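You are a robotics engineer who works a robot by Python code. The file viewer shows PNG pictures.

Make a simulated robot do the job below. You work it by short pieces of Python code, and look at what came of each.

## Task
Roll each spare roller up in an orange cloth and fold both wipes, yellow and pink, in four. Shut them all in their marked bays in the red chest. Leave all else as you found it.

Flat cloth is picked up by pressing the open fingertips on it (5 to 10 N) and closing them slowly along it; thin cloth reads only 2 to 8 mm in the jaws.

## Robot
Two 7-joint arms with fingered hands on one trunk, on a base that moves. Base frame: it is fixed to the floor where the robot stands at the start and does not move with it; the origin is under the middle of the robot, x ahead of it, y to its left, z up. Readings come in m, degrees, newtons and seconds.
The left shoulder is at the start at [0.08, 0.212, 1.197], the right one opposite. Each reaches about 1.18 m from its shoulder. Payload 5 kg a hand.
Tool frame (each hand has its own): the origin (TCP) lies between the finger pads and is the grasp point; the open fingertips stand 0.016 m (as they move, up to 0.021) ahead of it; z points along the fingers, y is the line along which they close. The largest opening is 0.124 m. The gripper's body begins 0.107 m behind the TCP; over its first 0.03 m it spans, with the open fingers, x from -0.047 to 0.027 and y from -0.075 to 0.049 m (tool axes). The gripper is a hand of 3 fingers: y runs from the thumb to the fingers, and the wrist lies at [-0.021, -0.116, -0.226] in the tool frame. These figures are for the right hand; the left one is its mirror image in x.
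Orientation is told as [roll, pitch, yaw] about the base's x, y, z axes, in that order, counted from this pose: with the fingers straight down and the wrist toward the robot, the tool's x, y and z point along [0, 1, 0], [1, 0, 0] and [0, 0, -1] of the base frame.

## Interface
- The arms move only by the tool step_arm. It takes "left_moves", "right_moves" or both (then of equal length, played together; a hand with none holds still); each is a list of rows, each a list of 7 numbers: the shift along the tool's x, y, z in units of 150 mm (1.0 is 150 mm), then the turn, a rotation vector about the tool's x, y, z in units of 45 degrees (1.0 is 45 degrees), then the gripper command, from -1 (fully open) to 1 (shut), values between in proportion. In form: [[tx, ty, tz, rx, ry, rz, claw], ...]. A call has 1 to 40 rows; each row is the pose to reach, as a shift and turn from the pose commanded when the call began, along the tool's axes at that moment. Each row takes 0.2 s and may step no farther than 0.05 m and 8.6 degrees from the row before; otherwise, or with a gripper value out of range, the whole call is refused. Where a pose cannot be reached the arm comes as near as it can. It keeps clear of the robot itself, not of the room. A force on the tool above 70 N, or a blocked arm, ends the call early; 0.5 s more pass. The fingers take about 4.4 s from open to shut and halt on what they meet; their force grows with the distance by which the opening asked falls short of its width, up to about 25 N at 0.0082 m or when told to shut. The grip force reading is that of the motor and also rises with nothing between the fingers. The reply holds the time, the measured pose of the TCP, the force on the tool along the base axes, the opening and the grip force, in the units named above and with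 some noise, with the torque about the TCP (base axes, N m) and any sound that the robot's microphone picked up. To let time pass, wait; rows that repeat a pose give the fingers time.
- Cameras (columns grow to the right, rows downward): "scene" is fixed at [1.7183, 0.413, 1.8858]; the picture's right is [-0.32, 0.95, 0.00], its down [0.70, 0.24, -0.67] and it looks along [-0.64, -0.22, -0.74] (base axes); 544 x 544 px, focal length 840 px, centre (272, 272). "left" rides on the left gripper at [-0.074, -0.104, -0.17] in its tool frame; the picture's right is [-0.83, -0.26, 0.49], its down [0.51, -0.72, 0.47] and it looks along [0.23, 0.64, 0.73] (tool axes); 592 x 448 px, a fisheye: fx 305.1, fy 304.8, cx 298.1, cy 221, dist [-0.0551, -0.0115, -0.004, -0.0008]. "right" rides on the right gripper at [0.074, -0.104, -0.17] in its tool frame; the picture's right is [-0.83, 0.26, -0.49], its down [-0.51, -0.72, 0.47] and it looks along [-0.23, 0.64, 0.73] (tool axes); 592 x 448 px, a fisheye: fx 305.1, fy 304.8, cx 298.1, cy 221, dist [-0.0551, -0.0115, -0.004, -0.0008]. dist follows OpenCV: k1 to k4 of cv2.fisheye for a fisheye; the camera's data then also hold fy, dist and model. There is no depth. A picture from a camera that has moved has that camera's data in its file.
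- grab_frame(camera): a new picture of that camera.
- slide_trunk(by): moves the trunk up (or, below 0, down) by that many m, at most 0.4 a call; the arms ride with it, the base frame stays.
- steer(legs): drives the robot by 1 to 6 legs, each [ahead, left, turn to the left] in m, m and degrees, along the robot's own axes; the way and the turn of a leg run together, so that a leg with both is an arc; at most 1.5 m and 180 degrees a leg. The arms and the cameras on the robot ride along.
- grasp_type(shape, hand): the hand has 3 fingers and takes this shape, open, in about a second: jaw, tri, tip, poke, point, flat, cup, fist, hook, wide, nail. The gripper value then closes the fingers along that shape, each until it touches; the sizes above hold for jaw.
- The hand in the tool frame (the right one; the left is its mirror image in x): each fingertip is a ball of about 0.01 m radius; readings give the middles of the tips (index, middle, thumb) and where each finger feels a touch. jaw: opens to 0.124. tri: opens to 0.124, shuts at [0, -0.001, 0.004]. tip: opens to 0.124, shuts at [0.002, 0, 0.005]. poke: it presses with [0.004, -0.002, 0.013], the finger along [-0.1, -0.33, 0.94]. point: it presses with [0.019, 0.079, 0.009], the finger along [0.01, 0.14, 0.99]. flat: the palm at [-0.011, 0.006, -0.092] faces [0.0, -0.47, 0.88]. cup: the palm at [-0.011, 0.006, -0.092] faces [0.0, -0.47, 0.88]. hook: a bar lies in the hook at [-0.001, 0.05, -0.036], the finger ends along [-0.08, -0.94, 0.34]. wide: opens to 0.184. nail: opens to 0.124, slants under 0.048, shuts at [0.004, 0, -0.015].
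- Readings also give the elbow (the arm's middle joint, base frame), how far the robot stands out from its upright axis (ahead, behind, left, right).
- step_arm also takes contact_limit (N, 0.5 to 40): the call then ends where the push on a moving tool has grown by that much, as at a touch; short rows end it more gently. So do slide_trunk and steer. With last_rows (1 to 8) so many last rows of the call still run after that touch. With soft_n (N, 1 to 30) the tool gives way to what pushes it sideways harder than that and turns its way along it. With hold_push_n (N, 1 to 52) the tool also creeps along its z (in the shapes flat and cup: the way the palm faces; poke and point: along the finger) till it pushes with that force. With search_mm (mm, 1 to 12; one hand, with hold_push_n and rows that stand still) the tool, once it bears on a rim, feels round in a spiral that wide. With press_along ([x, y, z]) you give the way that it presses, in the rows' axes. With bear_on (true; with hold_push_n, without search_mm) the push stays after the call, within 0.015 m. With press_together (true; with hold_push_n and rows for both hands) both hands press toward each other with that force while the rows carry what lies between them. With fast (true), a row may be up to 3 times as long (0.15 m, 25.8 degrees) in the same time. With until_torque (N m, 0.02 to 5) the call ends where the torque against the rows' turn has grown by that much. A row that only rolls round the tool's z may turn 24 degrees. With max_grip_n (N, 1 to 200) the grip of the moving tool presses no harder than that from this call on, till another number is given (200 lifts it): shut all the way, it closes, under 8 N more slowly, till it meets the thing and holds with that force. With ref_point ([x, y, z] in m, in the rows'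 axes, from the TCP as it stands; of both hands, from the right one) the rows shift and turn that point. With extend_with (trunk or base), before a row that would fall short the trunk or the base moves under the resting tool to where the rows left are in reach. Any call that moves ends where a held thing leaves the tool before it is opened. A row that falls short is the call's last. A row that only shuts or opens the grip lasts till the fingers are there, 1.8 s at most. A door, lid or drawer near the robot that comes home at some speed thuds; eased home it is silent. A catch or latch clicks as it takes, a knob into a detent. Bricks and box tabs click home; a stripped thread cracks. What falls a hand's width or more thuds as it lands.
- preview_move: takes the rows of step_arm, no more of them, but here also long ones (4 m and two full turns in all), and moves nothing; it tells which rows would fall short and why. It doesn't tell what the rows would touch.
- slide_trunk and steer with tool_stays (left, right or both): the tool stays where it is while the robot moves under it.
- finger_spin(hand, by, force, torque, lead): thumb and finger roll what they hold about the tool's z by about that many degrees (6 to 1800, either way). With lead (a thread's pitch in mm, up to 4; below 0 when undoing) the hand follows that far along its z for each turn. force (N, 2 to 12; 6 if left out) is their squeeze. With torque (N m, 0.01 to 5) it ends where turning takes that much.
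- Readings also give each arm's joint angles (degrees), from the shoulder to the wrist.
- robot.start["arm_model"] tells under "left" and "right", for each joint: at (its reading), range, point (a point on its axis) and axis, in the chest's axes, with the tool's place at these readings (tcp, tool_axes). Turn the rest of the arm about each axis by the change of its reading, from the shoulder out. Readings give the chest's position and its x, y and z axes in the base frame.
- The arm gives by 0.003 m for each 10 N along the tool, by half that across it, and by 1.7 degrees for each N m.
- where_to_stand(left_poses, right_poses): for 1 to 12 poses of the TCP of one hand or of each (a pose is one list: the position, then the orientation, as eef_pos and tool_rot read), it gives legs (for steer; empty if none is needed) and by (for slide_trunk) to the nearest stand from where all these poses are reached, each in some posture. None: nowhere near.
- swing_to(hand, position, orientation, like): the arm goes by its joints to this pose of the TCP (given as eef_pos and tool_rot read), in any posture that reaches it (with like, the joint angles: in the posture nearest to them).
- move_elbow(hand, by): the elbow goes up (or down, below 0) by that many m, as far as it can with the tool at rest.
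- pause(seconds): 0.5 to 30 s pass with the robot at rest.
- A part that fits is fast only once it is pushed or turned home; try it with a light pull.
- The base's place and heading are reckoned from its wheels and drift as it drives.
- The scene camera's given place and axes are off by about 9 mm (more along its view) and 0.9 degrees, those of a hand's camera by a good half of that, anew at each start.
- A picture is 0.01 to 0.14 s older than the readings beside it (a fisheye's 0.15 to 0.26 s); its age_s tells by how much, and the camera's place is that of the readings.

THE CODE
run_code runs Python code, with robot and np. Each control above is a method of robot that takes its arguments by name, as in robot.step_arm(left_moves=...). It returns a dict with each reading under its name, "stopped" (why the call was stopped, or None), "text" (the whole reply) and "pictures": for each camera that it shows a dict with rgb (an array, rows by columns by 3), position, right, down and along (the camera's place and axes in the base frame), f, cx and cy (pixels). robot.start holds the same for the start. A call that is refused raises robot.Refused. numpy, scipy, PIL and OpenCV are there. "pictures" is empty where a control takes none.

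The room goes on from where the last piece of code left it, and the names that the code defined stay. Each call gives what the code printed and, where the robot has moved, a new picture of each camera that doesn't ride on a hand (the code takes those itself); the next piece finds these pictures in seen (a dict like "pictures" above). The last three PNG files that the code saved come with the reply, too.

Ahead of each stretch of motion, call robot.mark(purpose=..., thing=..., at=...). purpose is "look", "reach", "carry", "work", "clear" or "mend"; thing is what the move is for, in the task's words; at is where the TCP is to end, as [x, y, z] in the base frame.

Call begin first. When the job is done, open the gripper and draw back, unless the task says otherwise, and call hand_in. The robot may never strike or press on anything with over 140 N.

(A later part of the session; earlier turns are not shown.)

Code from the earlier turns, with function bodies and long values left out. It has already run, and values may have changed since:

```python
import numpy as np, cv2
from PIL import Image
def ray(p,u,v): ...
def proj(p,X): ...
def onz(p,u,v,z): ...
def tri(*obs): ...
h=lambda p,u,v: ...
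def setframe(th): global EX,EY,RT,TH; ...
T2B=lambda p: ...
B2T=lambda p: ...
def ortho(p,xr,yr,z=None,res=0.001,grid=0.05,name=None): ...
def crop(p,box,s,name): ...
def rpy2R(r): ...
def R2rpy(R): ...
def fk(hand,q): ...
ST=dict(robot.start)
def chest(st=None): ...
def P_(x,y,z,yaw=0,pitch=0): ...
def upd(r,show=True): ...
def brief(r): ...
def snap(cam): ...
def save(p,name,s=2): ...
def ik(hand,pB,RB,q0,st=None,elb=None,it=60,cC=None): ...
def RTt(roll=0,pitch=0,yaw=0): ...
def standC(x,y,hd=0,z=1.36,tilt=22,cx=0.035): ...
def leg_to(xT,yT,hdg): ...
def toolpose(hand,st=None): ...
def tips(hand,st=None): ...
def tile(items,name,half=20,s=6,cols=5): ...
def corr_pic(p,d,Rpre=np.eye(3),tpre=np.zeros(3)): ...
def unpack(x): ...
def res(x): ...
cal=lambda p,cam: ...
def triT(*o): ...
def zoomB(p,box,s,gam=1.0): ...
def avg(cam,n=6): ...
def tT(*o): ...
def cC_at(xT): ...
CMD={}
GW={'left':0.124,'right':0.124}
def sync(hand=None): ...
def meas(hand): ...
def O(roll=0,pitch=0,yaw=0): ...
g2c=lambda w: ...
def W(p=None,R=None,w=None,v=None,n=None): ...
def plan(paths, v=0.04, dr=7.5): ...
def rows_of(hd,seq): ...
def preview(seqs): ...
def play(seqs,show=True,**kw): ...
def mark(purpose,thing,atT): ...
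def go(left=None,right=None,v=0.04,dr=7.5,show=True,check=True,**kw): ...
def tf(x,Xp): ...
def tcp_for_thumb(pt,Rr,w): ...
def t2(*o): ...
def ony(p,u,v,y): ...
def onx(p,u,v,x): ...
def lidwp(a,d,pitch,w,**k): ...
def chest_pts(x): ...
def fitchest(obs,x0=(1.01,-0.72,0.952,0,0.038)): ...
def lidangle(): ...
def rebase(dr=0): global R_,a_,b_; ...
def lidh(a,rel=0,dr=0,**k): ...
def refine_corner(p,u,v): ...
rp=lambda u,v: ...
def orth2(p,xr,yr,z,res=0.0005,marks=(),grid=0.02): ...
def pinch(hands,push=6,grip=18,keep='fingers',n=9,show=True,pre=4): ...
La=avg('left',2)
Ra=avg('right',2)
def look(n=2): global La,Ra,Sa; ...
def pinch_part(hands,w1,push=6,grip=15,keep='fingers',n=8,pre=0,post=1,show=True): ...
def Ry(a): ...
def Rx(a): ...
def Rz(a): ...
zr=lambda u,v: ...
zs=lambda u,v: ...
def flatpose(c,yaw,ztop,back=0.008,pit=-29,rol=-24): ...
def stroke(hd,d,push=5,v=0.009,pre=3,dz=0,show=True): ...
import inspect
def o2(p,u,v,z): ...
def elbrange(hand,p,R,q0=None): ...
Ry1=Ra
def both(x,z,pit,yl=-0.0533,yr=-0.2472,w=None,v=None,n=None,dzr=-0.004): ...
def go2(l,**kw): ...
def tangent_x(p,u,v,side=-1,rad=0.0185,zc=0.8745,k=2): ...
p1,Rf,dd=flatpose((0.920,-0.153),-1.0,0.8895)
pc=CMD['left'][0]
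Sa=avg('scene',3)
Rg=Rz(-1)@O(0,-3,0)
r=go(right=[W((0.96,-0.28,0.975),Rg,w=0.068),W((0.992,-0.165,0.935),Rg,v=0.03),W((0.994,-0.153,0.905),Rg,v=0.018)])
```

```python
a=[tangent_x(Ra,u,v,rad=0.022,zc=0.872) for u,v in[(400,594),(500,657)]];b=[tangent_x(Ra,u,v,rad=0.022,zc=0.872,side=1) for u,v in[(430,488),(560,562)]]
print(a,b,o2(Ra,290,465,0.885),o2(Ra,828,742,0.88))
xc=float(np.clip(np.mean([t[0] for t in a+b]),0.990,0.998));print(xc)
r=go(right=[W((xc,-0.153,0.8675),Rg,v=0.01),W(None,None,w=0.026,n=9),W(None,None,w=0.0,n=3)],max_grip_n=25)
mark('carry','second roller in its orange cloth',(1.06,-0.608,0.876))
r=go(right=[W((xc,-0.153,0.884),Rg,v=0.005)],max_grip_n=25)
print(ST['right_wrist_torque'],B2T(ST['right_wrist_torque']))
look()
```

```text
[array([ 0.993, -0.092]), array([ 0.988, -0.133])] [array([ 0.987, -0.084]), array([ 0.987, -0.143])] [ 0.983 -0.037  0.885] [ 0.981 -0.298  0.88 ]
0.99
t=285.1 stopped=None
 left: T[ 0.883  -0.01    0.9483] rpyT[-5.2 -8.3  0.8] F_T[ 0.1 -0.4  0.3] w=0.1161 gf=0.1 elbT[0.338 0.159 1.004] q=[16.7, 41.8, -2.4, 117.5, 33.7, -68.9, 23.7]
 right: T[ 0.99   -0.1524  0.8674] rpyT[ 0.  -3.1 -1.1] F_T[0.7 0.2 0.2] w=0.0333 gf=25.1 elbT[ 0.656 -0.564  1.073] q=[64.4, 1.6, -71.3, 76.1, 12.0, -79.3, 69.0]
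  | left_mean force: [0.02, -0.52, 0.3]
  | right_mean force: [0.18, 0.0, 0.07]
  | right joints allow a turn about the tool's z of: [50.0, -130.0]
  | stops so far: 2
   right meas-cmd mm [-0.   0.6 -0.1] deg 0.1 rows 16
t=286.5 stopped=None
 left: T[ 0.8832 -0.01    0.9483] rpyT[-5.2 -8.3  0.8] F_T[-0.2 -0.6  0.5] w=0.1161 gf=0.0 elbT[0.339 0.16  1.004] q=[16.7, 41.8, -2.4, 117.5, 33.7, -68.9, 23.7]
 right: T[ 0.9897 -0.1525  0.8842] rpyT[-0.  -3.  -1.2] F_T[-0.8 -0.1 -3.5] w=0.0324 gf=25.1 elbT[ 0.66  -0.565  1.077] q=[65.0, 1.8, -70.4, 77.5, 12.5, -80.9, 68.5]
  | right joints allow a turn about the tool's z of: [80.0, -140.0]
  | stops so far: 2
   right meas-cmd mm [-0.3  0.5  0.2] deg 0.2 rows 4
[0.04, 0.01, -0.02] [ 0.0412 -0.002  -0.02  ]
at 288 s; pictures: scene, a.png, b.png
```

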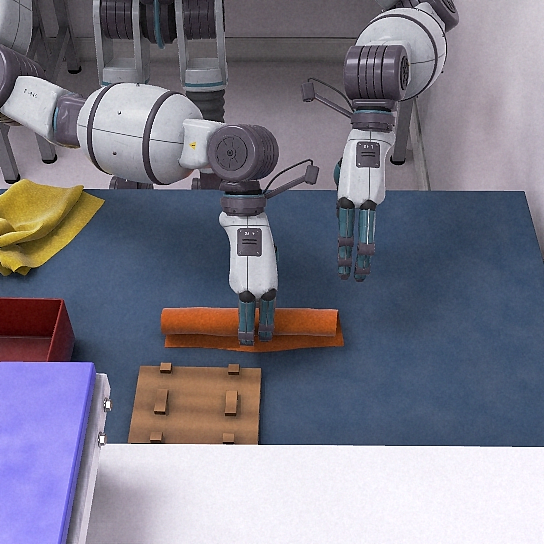

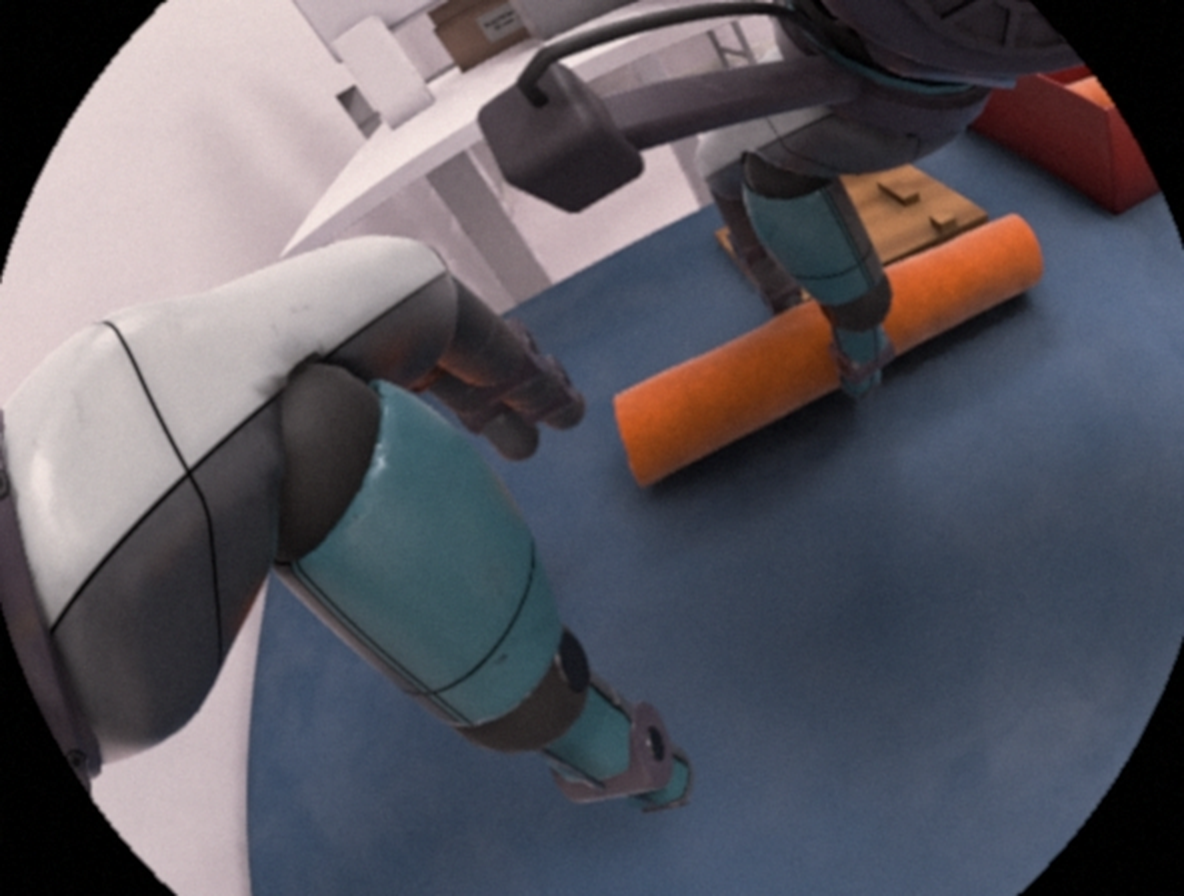

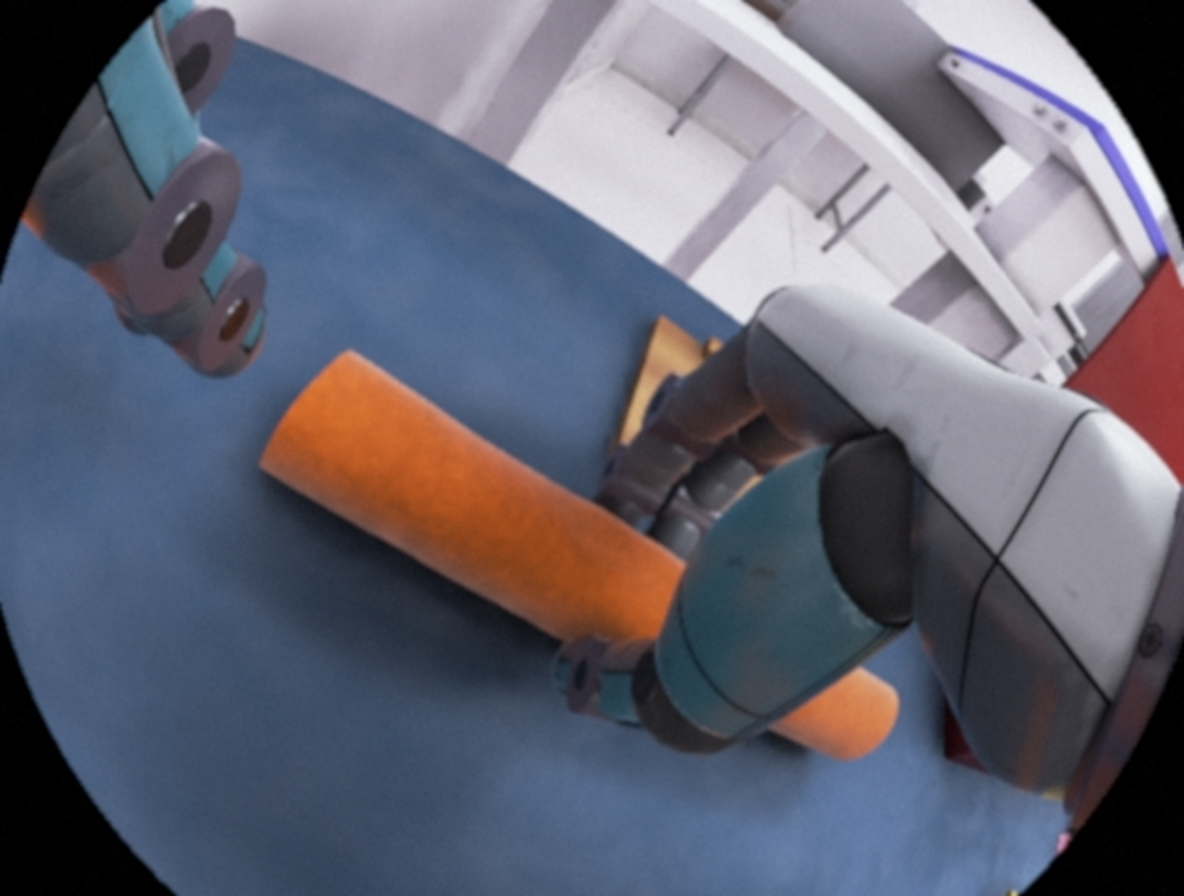

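```python
R3=Rz(-1.2)@O(0,7,0)
r=go(right=[W((0.99,-0.175,0.925),Rg,v=0.018),W((0.995,-0.26,1.01),Rg,v=0.03),W((1.05,-0.53,1.02),Rz(-1.2)@O(0,4,0),v=0.036),W((1.068,-0.606,0.985),R3,v=0.02)],max_grip_n=25)
print(B2T(ST['right_wrist_torque']))
look()
```

```text
t=295.2 stopped=None
 left: T[ 0.8831 -0.01    0.9481] rpyT[-5.2 -8.3  0.8] F_T[-0.2 -0.7  0.3] w=0.1161 gf=0.0 elbT[0.338 0.159 1.004] q=[16.5, 41.8, -2.5, 117.4, 33.6, -68.8, 23.6]
 right: T[ 1.0681 -0.6058  0.9836] rpyT[ 0.1  7.1 -1. ] F_T[ 0.   0.1 -2.6] w=0.0324 gf=25.3 elbT[ 0.607 -0.855  1.153] q=[67.7, 37.8, -52.4, 85.5, 44.2, -76.9, 37.0]
  | right joints allow a turn about the tool's z of: [140.0, -120.0]
  | stops so far: 2
   right meas-cmd mm [ 0.1  0.2 -1.4] deg 0.2 rows 19
[-0.0085  0.0757 -0.01  ]
at 296 s; pictures: scene, a.png, b.png
```

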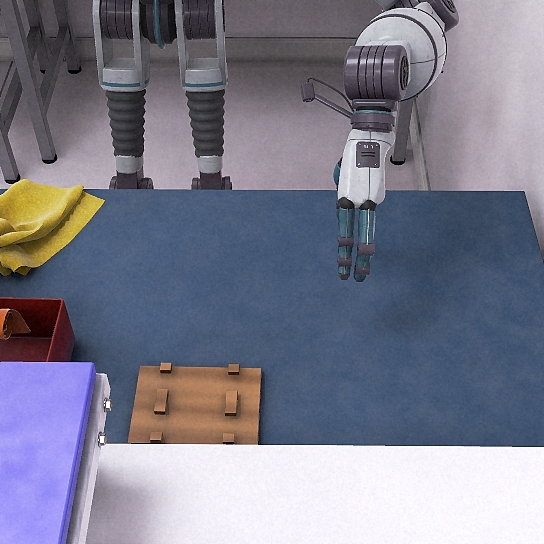

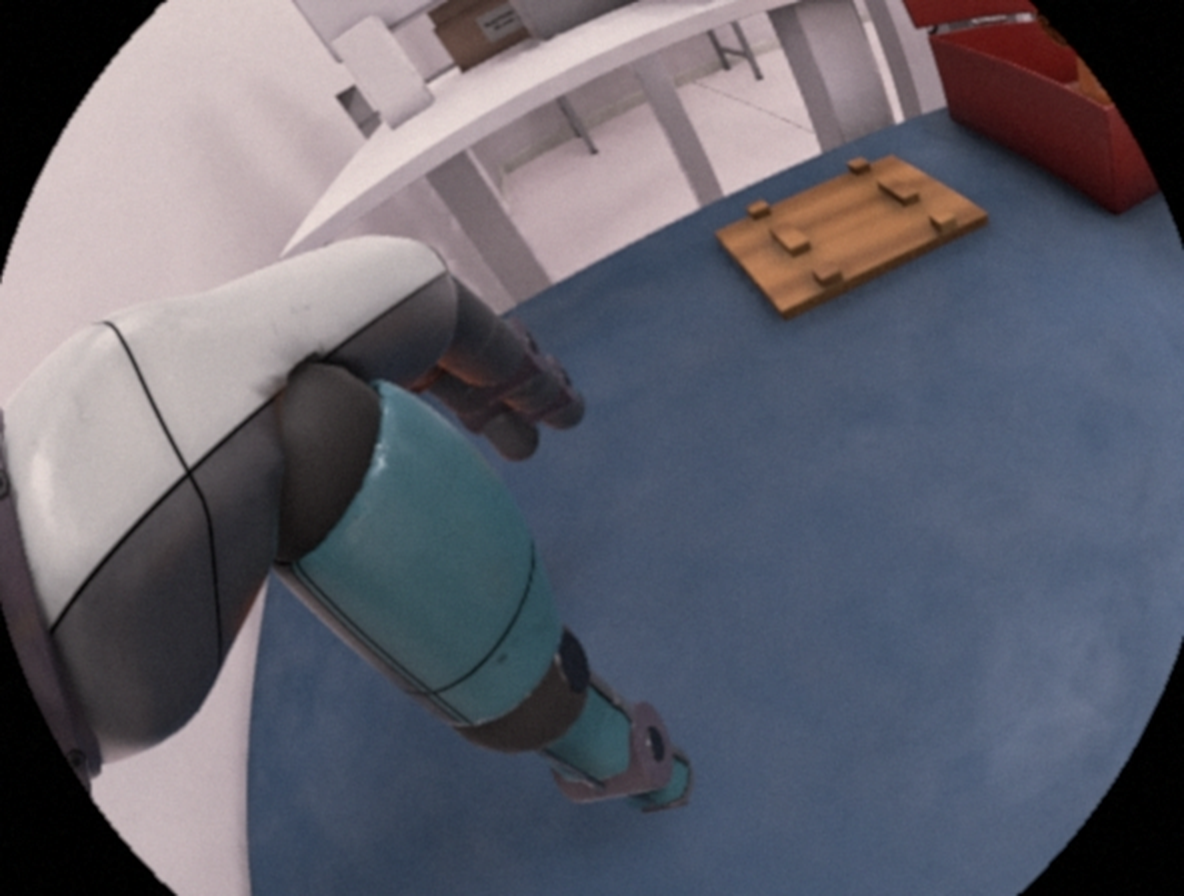

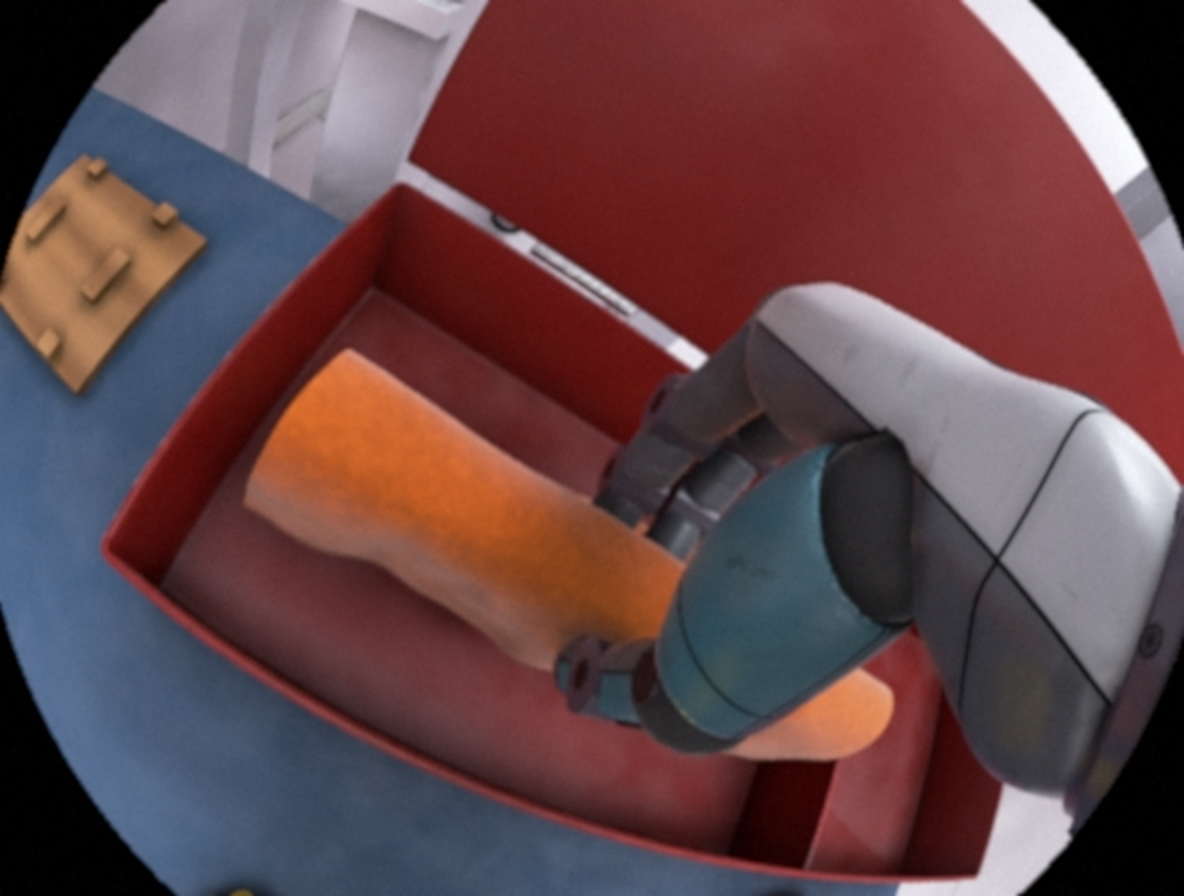

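```python
def campose(pic,pT0,R0,pT1,R1_):
    q=dict(pic);D=RT@R1_@R0.T@RT.T
    q['position']=T2B(pT1)+D@(np.array(pic['position'])-T2B(pT0))
    for k in('right','down','along'): q[k]=D@np.array(pic[k])
    return q
pm,Rm=meas('right');q=campose(Ra,pm,Rm,np.array([1.1107,-0.6033,0.9895]),Rz(-1.2)@O(0,-2.4,0))
print('roll1 near',[tangent_x(q,u,v,rad=0.02,zc=0.874) for u,v in[(390,645),(520,697)]],'far',[tangent_x(q,u,v,rad=0.02,zc=0.874,side=1) for u,v in[(420,537),(560,605)]])
print('front wall',o2(Ra,400,750,0.943),o2(Ra,650,845,0.943))
r=go(right=[W((1.088,-0.606,0.945),R3,v=0.02),W((1.090,-0.606,0.917),R3,v=0.014)],max_grip_n=25,show=False)
r=go(right=[W((1.072,-0.606,0.897),R3,v=0.005),W((1.062,-0.606,0.885),R3,v=0.005),W((1.059,-0.606,0.870),R3,v=0.005)],max_grip_n=25,contact_limit=3.5)
look()
```

```text
roll1 near [array([ 1.114, -0.554]), array([ 1.119, -0.624])] far [array([ 1.131, -0.546]), array([ 1.134, -0.63 ])]
front wall [ 0.987 -0.568  0.943] [ 0.983 -0.68   0.943]
t=304.0 stopped=stopped in row 12 (right hand): the force on the tool changed by as much as was asked; the commanded pose now lies on the row's line, as far along as the tool got
 left: T[ 0.8831 -0.0102  0.9481] rpyT[-5.2 -8.3  0.8] F_T[-0.  -0.4  0.3] w=0.1161 gf=0.1 elbT[0.338 0.159 1.004] q=[16.6, 41.8, -2.4, 117.4, 33.6, -68.8, 23.6]
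 right: T[ 1.0591 -0.6058  0.8741] rpyT[ 0.   7.  -1.1] F_T[ 2.2  0.1 -0.8] w=0.0324 gf=24.4 elbT[ 0.586 -0.845  1.111] q=[61.3, 36.5, -54.3, 81.6, 39.5, -68.2, 37.7]
  | right joints allow a turn about the tool's z of: [130.0, -110.0]
  | stops so far: 2
  | stopped in row 12 (right hand): the force on the tool changed by as much as was asked; the commanded pose now lies on the row's line, as far along as the tool got
   right meas-cmd mm [0. 0. 0.] deg 0.0 rows 12
at 305 s; pictures: scene, a.png, b.png
```

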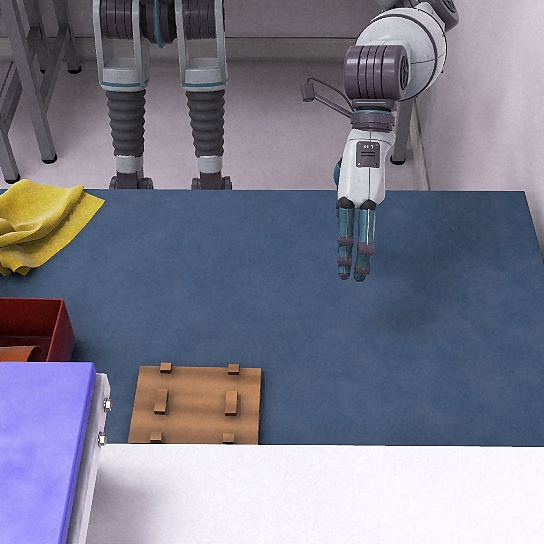

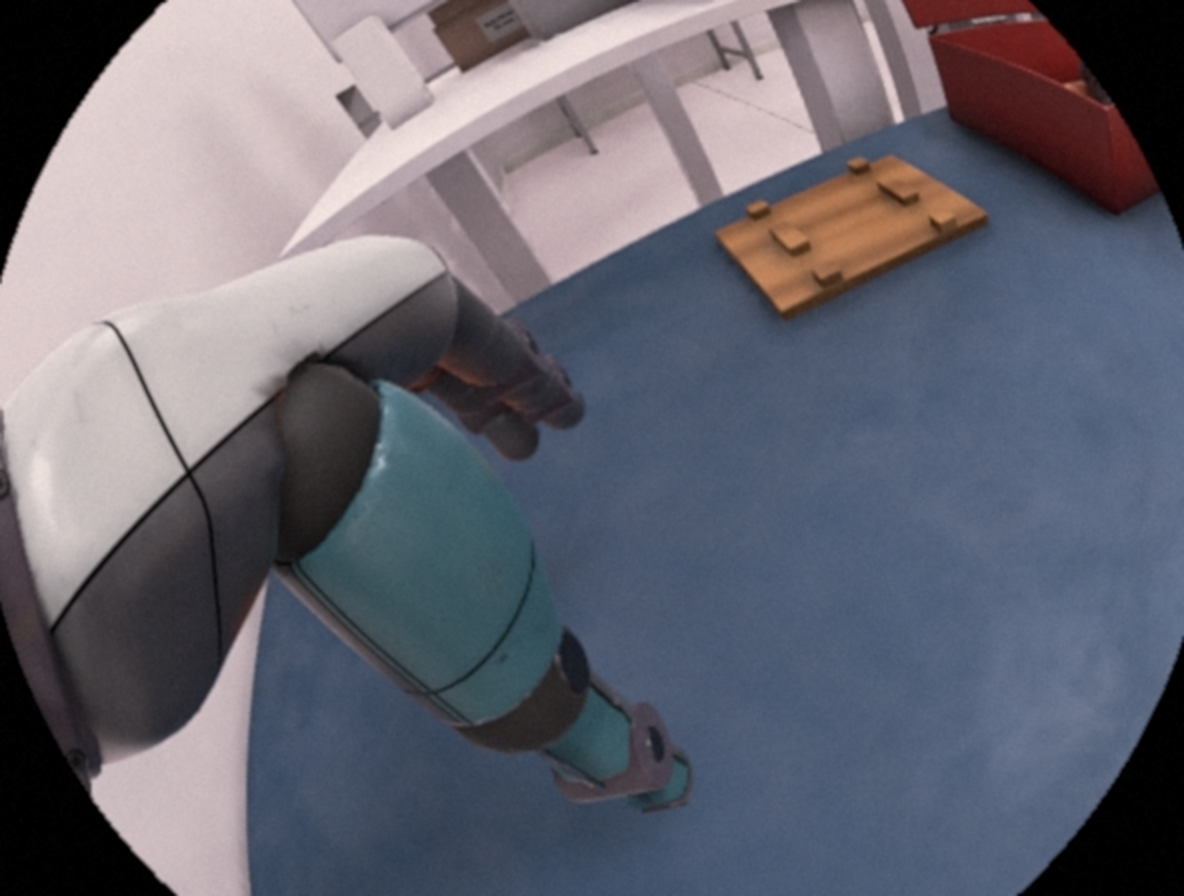

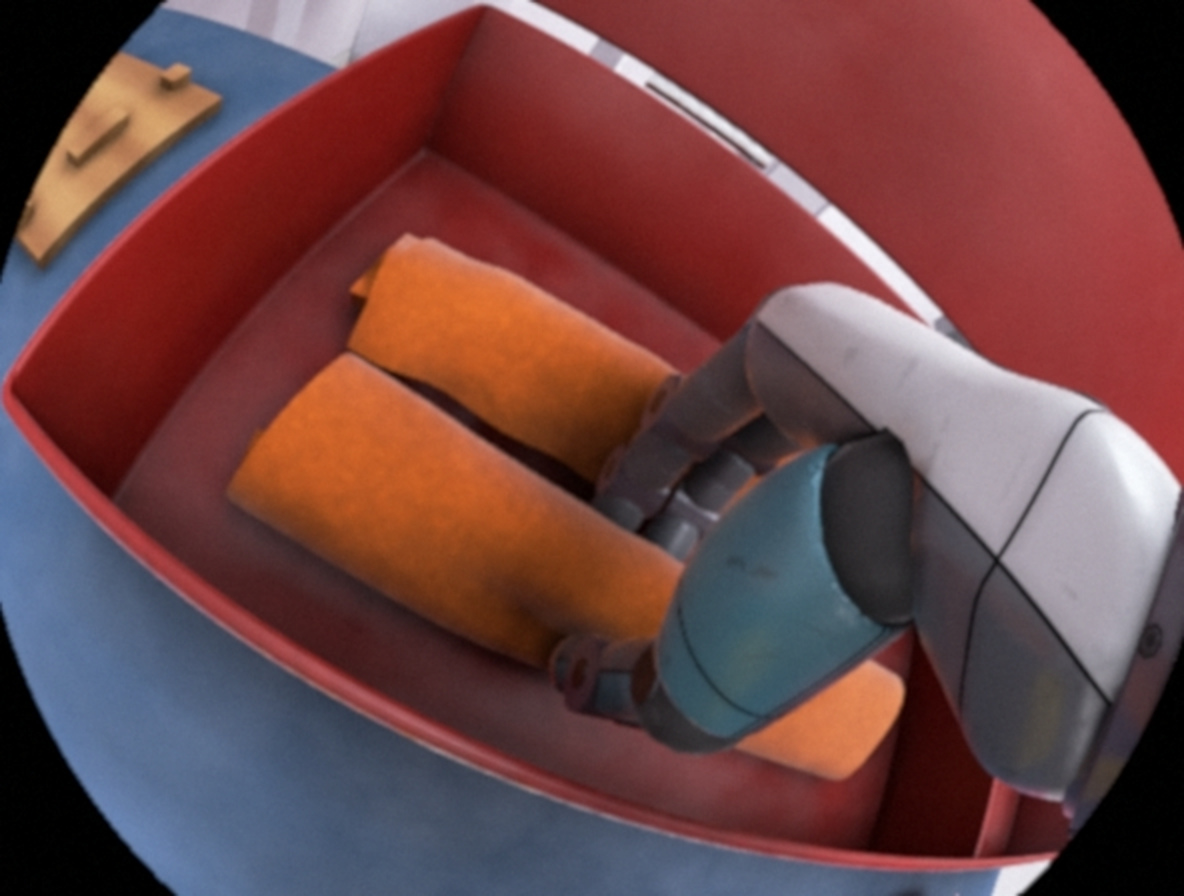

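```python
mark('clear','second roller in its orange cloth',(1.05,-0.606,1.0))
GW['right']=0.027
r=go(right=[W((1.063,-0.606,0.8755),R3,w=0.048,n=5),W((1.066,-0.606,0.92),R3,w=0.054,v=0.014),W((1.06,-0.606,0.985),Rz(-1.2)@O(0,4,0),w=0.06,v=0.03)])
look()
```

```text
t=308.8 stopped=None
 left: T[ 0.8834 -0.0101  0.9482] rpyT[-5.2 -8.3  0.8] F_T[ 0.1 -0.3  0.5] w=0.1161 gf=0.0 elbT[0.338 0.159 1.004] q=[16.6, 41.8, -2.4, 117.4, 33.6, -68.8, 23.6]
 right: T[ 1.0601 -0.6057  0.9844] rpyT[ 0.1  4.1 -1.4] F_T[0.2 0.1 0.1] w=0.0591 gf=0.0 elbT[ 0.594 -0.865  1.147] q=[65.9, 39.3, -51.7, 89.3, 41.5, -75.7, 39.3]
  | right joints allow a turn about the tool's z of: [150.0, -140.0]
  | stops so far: 2
   right meas-cmd mm [ 0.1  0.3 -0.6] deg 0.3 rows 11
at 310 s; pictures: scene, a.png, b.png
```

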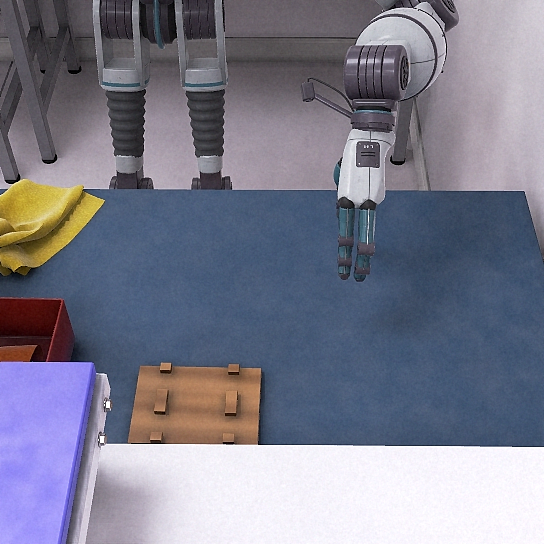

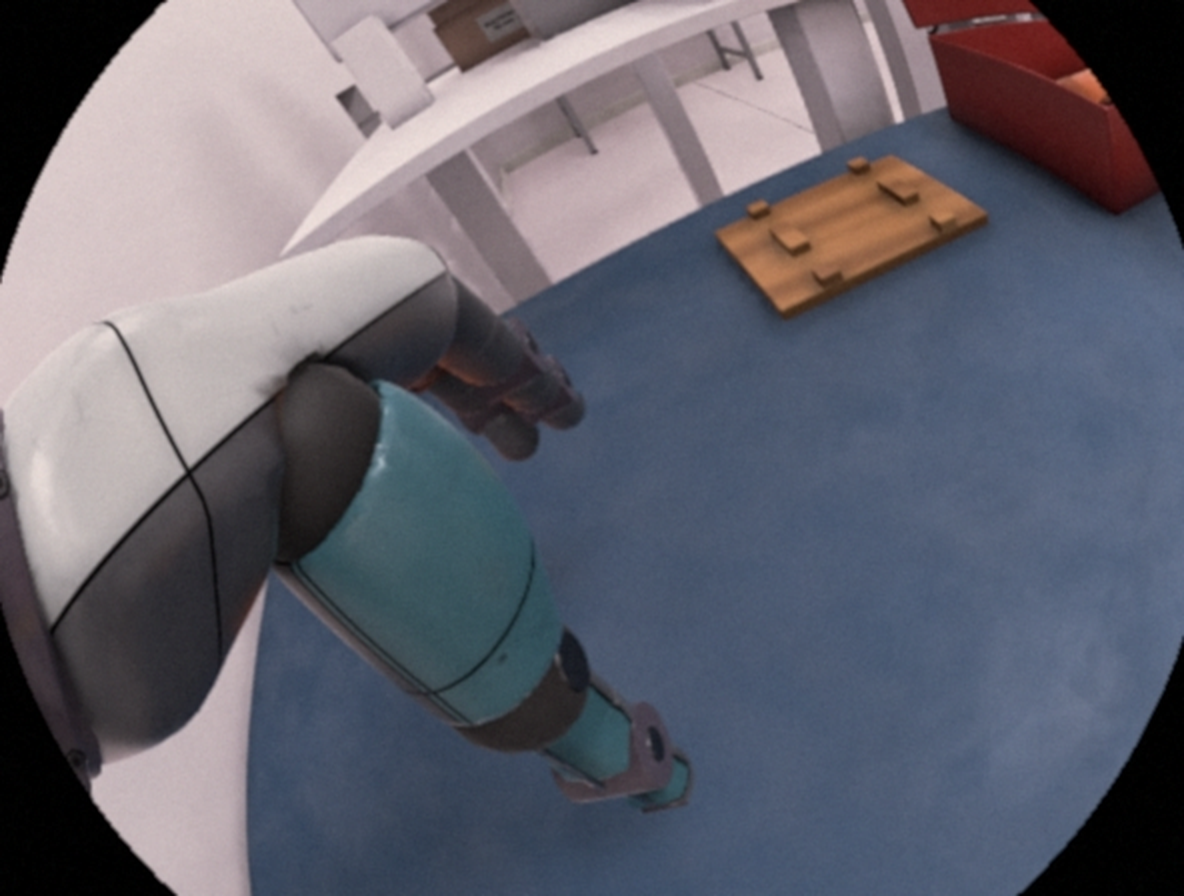

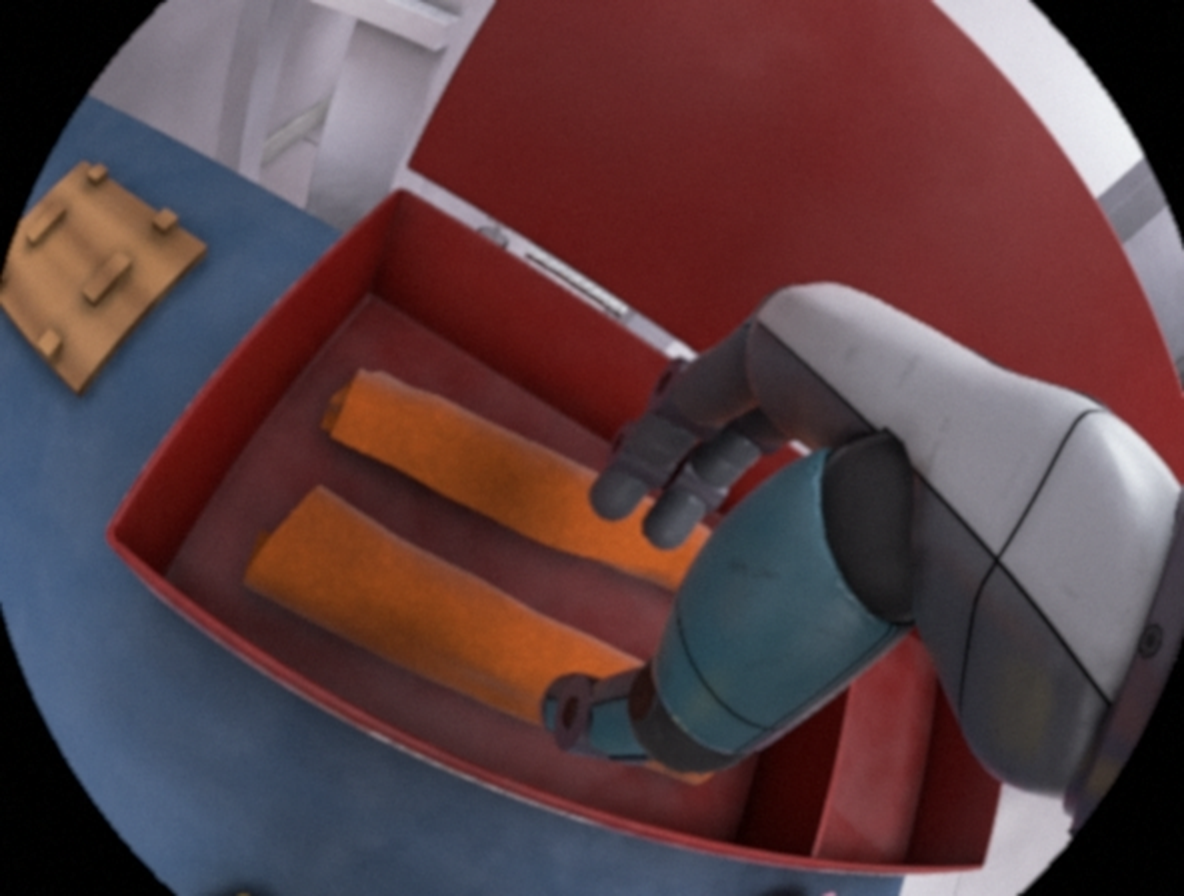

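```python
Ra=avg('right',6);Sa=avg('scene',6)
Image.fromarray(orth2(Ra,(0.98,1.22),(-0.80,-0.42),0.875,res=0.0004)).save('a.png')
Image.fromarray(zoomB(Sa,(0,165,130,290),8,0.9)).save('b.png')
Image.fromarray(zoomB(Ry1,(110,250,360,448),4,1.2)).save('c.png')
```

```text
at 314 s; pictures: a.png, b.png, c.png
```

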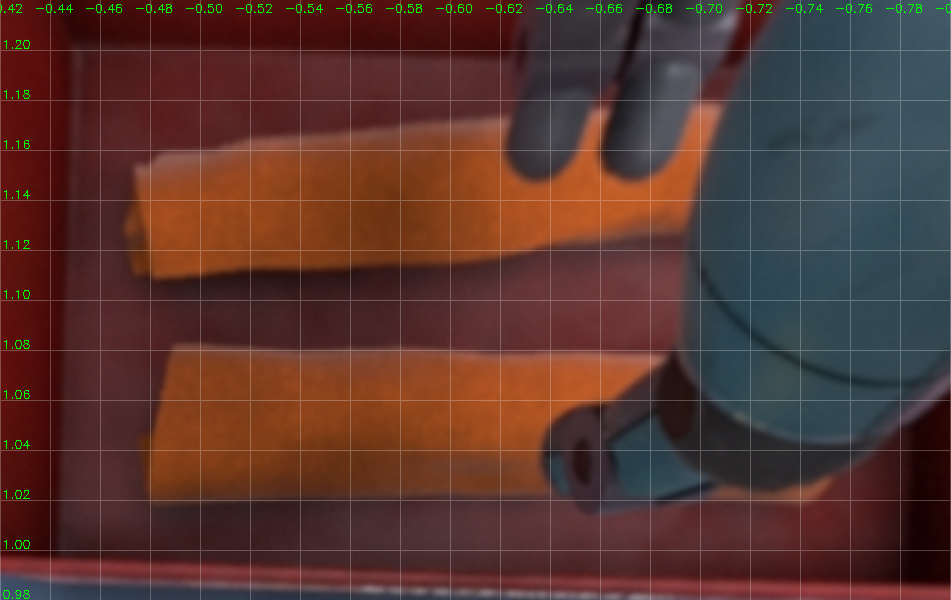

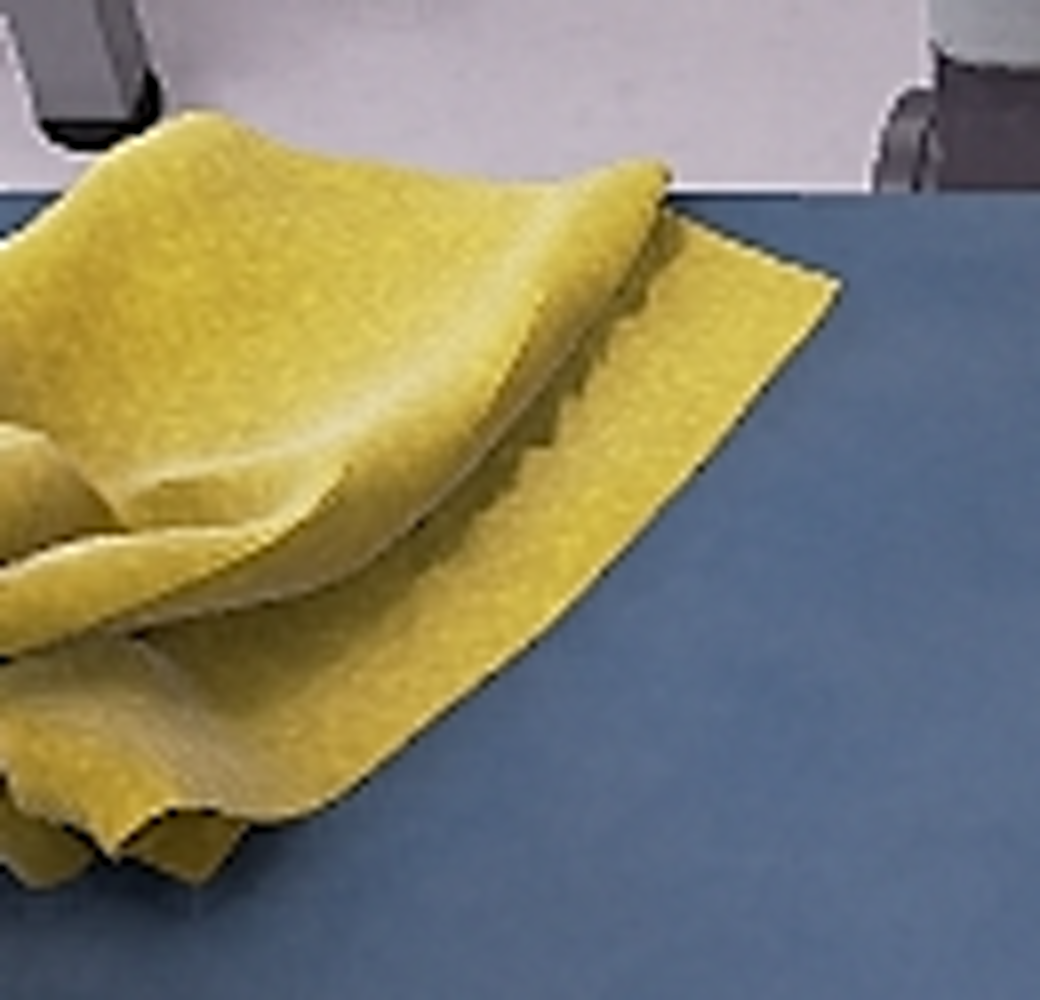

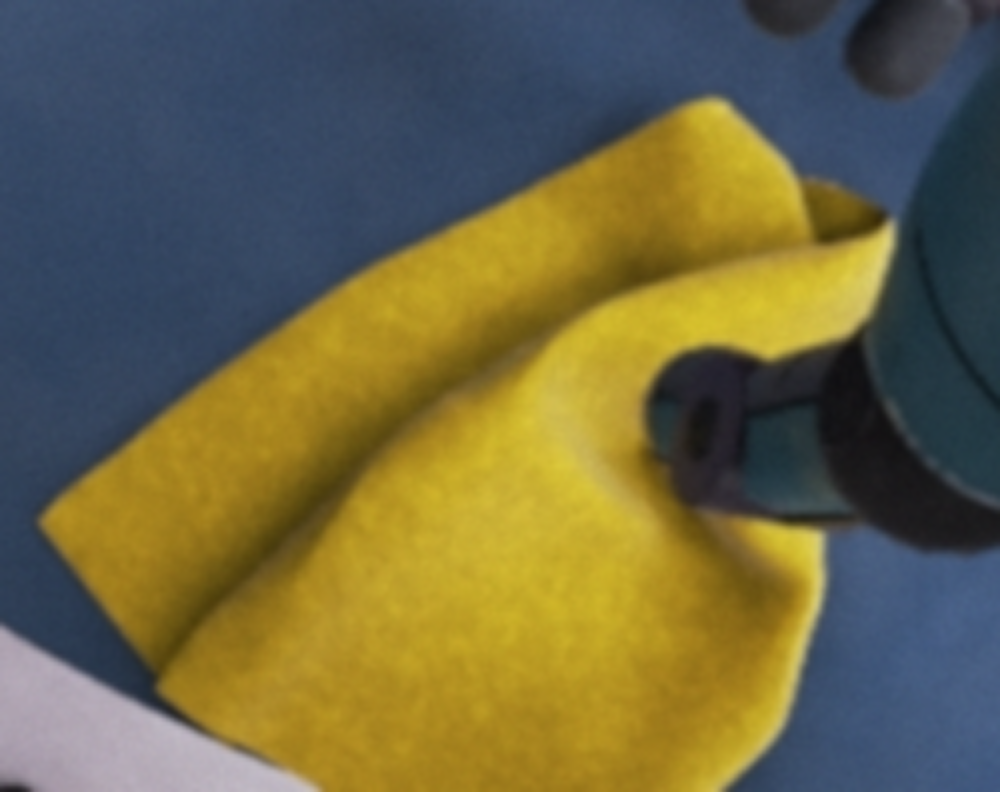

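```python
print([np.round(B2T(onz(Sa,u,v,0.0)),2) for u,v in[(49,162),(12,183),(75,73),(37,72)]])
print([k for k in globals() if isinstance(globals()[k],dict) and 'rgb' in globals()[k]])
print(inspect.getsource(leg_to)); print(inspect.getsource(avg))
print(ST['text'][-400:])
```

```text
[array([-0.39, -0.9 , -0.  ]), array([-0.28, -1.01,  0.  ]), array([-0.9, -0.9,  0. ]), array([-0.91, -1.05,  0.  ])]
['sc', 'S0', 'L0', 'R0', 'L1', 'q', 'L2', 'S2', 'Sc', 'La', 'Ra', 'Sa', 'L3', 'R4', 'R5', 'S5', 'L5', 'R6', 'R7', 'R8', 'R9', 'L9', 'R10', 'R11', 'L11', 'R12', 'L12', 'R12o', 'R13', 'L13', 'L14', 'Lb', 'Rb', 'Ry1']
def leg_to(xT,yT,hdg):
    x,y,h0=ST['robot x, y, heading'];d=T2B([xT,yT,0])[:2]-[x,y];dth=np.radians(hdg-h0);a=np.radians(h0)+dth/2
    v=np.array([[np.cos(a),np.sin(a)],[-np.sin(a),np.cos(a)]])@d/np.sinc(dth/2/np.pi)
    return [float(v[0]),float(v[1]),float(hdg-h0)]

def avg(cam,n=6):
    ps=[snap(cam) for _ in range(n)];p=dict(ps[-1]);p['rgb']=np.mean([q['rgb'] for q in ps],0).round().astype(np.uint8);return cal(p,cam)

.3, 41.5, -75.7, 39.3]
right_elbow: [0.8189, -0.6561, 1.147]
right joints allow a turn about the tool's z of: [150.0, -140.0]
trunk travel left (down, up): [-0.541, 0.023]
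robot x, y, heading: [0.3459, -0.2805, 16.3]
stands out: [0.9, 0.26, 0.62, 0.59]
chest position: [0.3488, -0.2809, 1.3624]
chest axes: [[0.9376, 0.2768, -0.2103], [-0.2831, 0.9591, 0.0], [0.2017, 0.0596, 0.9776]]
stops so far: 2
at 314 s; pictures: none, as the robot has not moved
```

```python
mark('reach','yellow wipe',(0.74,-0.44,0.95))
leg=leg_to(0.252,-0.49,16.3);print(leg)
upd(robot.steer(legs=[leg]));sync()
r=go(left=[W((0.82,-0.25,0.965),Rz(-12)@O(0,-3,0),w=0.09),W((0.76,-0.38,0.965),Rz(-25)@O(0,-1,0),w=0.062)],
     right=[W((0.98,-0.73,1.015),O(0,2,0)),W((0.88,-0.71,0.99),O(0,0,0))])
look(3);Ly1,Ry2,Sy1=La,Ra,Sa
```

```text
[0.0029967683644382217, -0.12147425634111324, 0.0]
t=316.4 stopped=None
 left: T[ 0.8836 -0.1312  0.9482] rpyT[-5.1 -8.4  1. ] F_T[ 0.1 -0.4  0.3] w=0.1161 gf=0.1 elbT[0.338 0.037 1.004] q=[16.6, 41.8, -2.5, 117.4, 33.6, -68.8, 23.6]
 right: T[ 1.0627 -0.7261  0.9847] rpyT[ 0.1  4.2 -1.2] F_T[0.2 0.4 0. ] w=0.0591 gf=0.1 elbT[ 0.599 -0.986  1.147] q=[65.8, 39.3, -51.7, 89.3, 41.6, -75.7, 39.3]
  | stops so far: 2
t=318.6 stopped=None
 left: T[ 0.7604 -0.3795  0.9652] rpyT[ -0.1  -0.8 -24.8] F_T[ 0.4 -0.2  0.8] w=0.0627 gf=0.0 elbT[ 0.4   -0.025  0.973] q=[25.5, 34.4, -26.4, 134.5, 29.1, -87.7, 22.2]
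 right: T[ 0.8804 -0.7092  0.9902] rpyT[-0.2  0.  -0.1] F_T[-0.2  0.1  0.1] w=0.0594 gf=0.1 elbT[ 0.492 -1.071  1.141] q=[53.1, 53.2, -50.0, 121.6, 35.1, -80.4, 55.2]
  | left joints allow a turn about the tool's z of: [230.0, -50.0]
  | right joints allow a turn about the tool's z of: [110.0, -230.0]
  | stops so far: 2
   left meas-cmd mm [0.4 0.5 0.2] deg 0.3 rows 7
   right meas-cmd mm [0.4 0.8 0.2] deg 0.2 rows 7
at 319 s; pictures: scene, a.png, b.png
```

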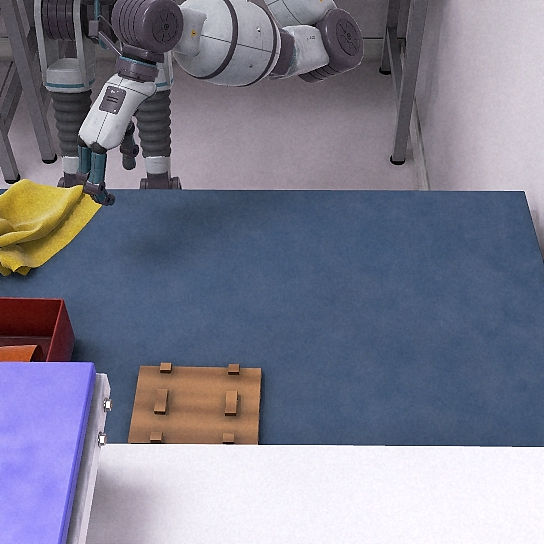

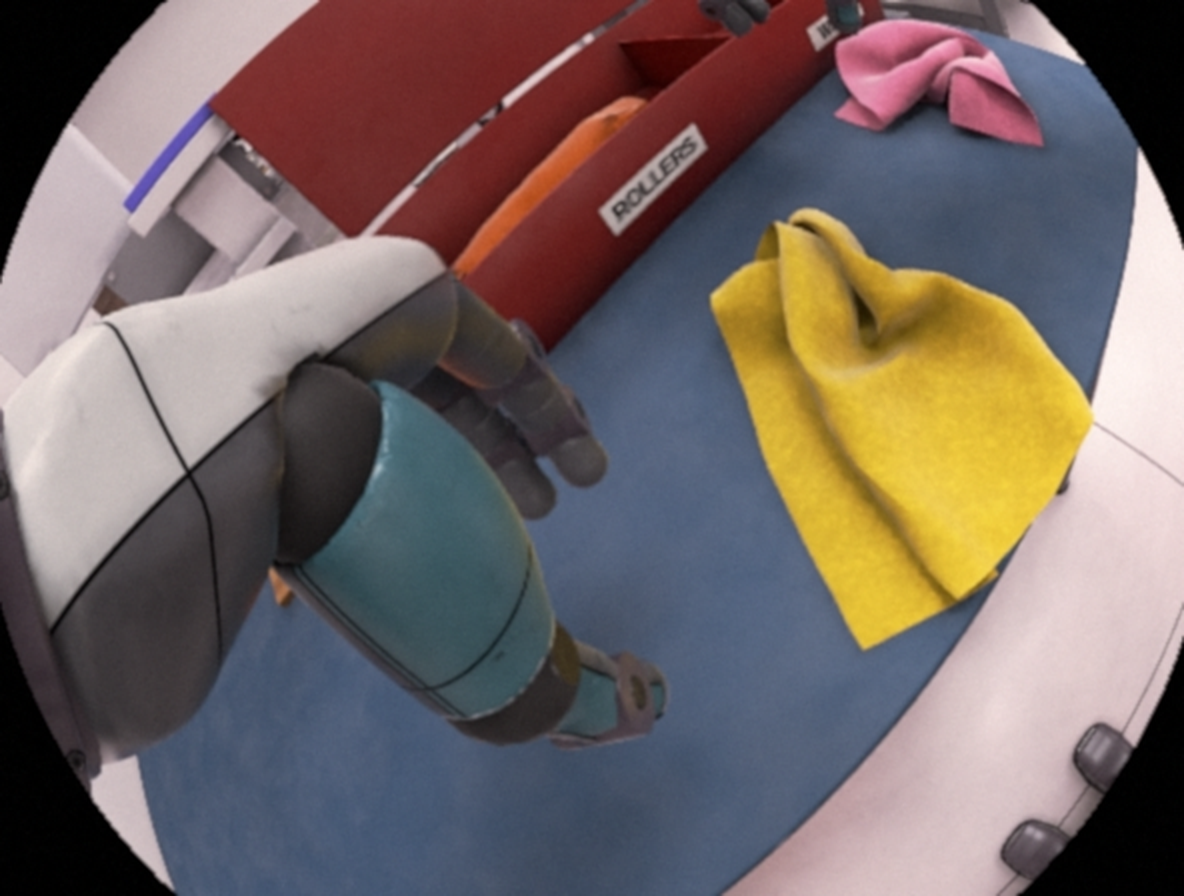

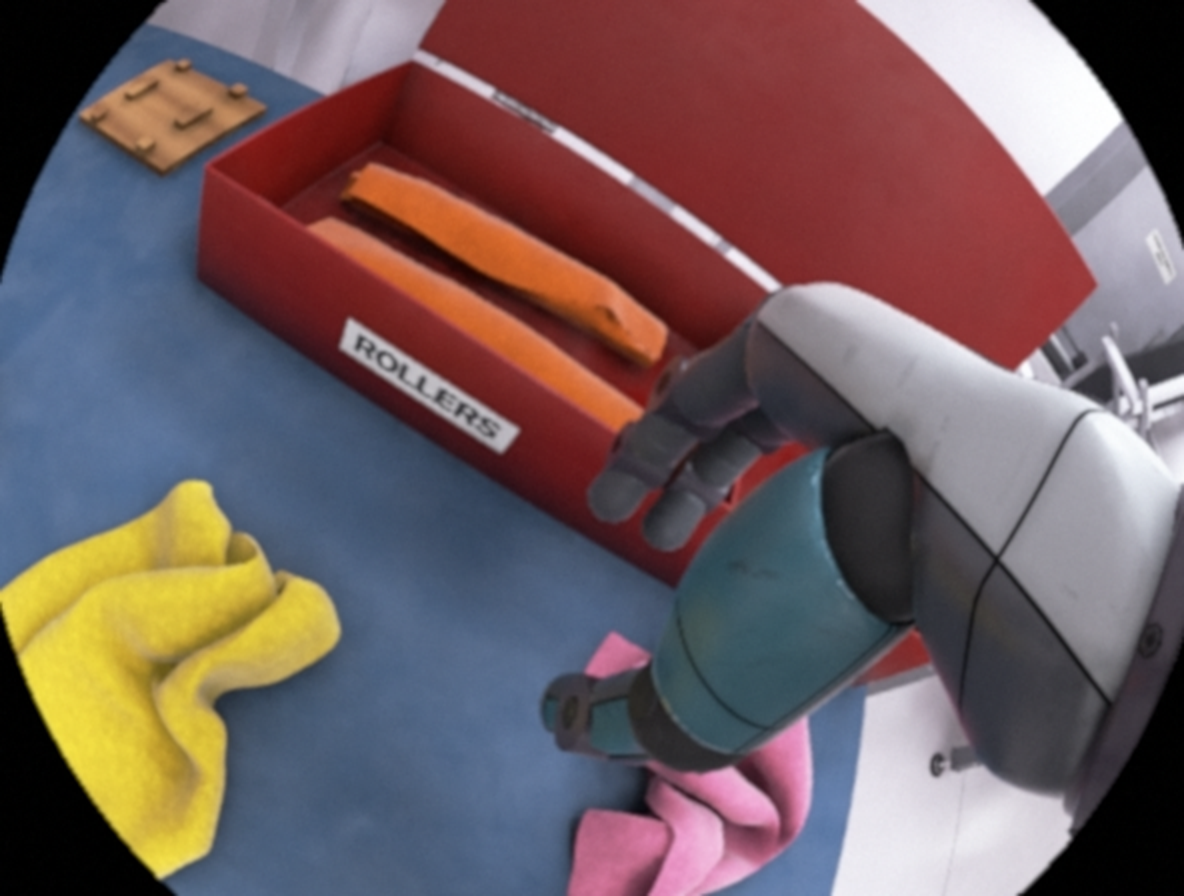

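```python
La=avg('left',8);Ra=avg('right',8)
def enh(im,g=1.0):
    lab=cv2.cvtColor(im,cv2.COLOR_RGB2LAB);lab[...,0]=cv2.createCLAHE(3.0,(4,4)).apply(lab[...,0]);return cv2.cvtColor(lab,cv2.COLOR_LAB2RGB)
Image.fromarray(enh(zoomB(La,(345,90,560,335),4))).save('a.png')
Image.fromarray(enh(zoomB(Ra,(0,225,190,448),4))).save('b.png')
Image.fromarray(np.hstack([orth2(La,(0.62,0.94),(-0.70,-0.38),0.86,res=0.0006),orth2(Ra,(0.62,0.94),(-0.70,-0.38),0.855,res=0.0006)])).save('c.png')
```

```text
at 319 s; pictures: a.png, b.png, c.png
```

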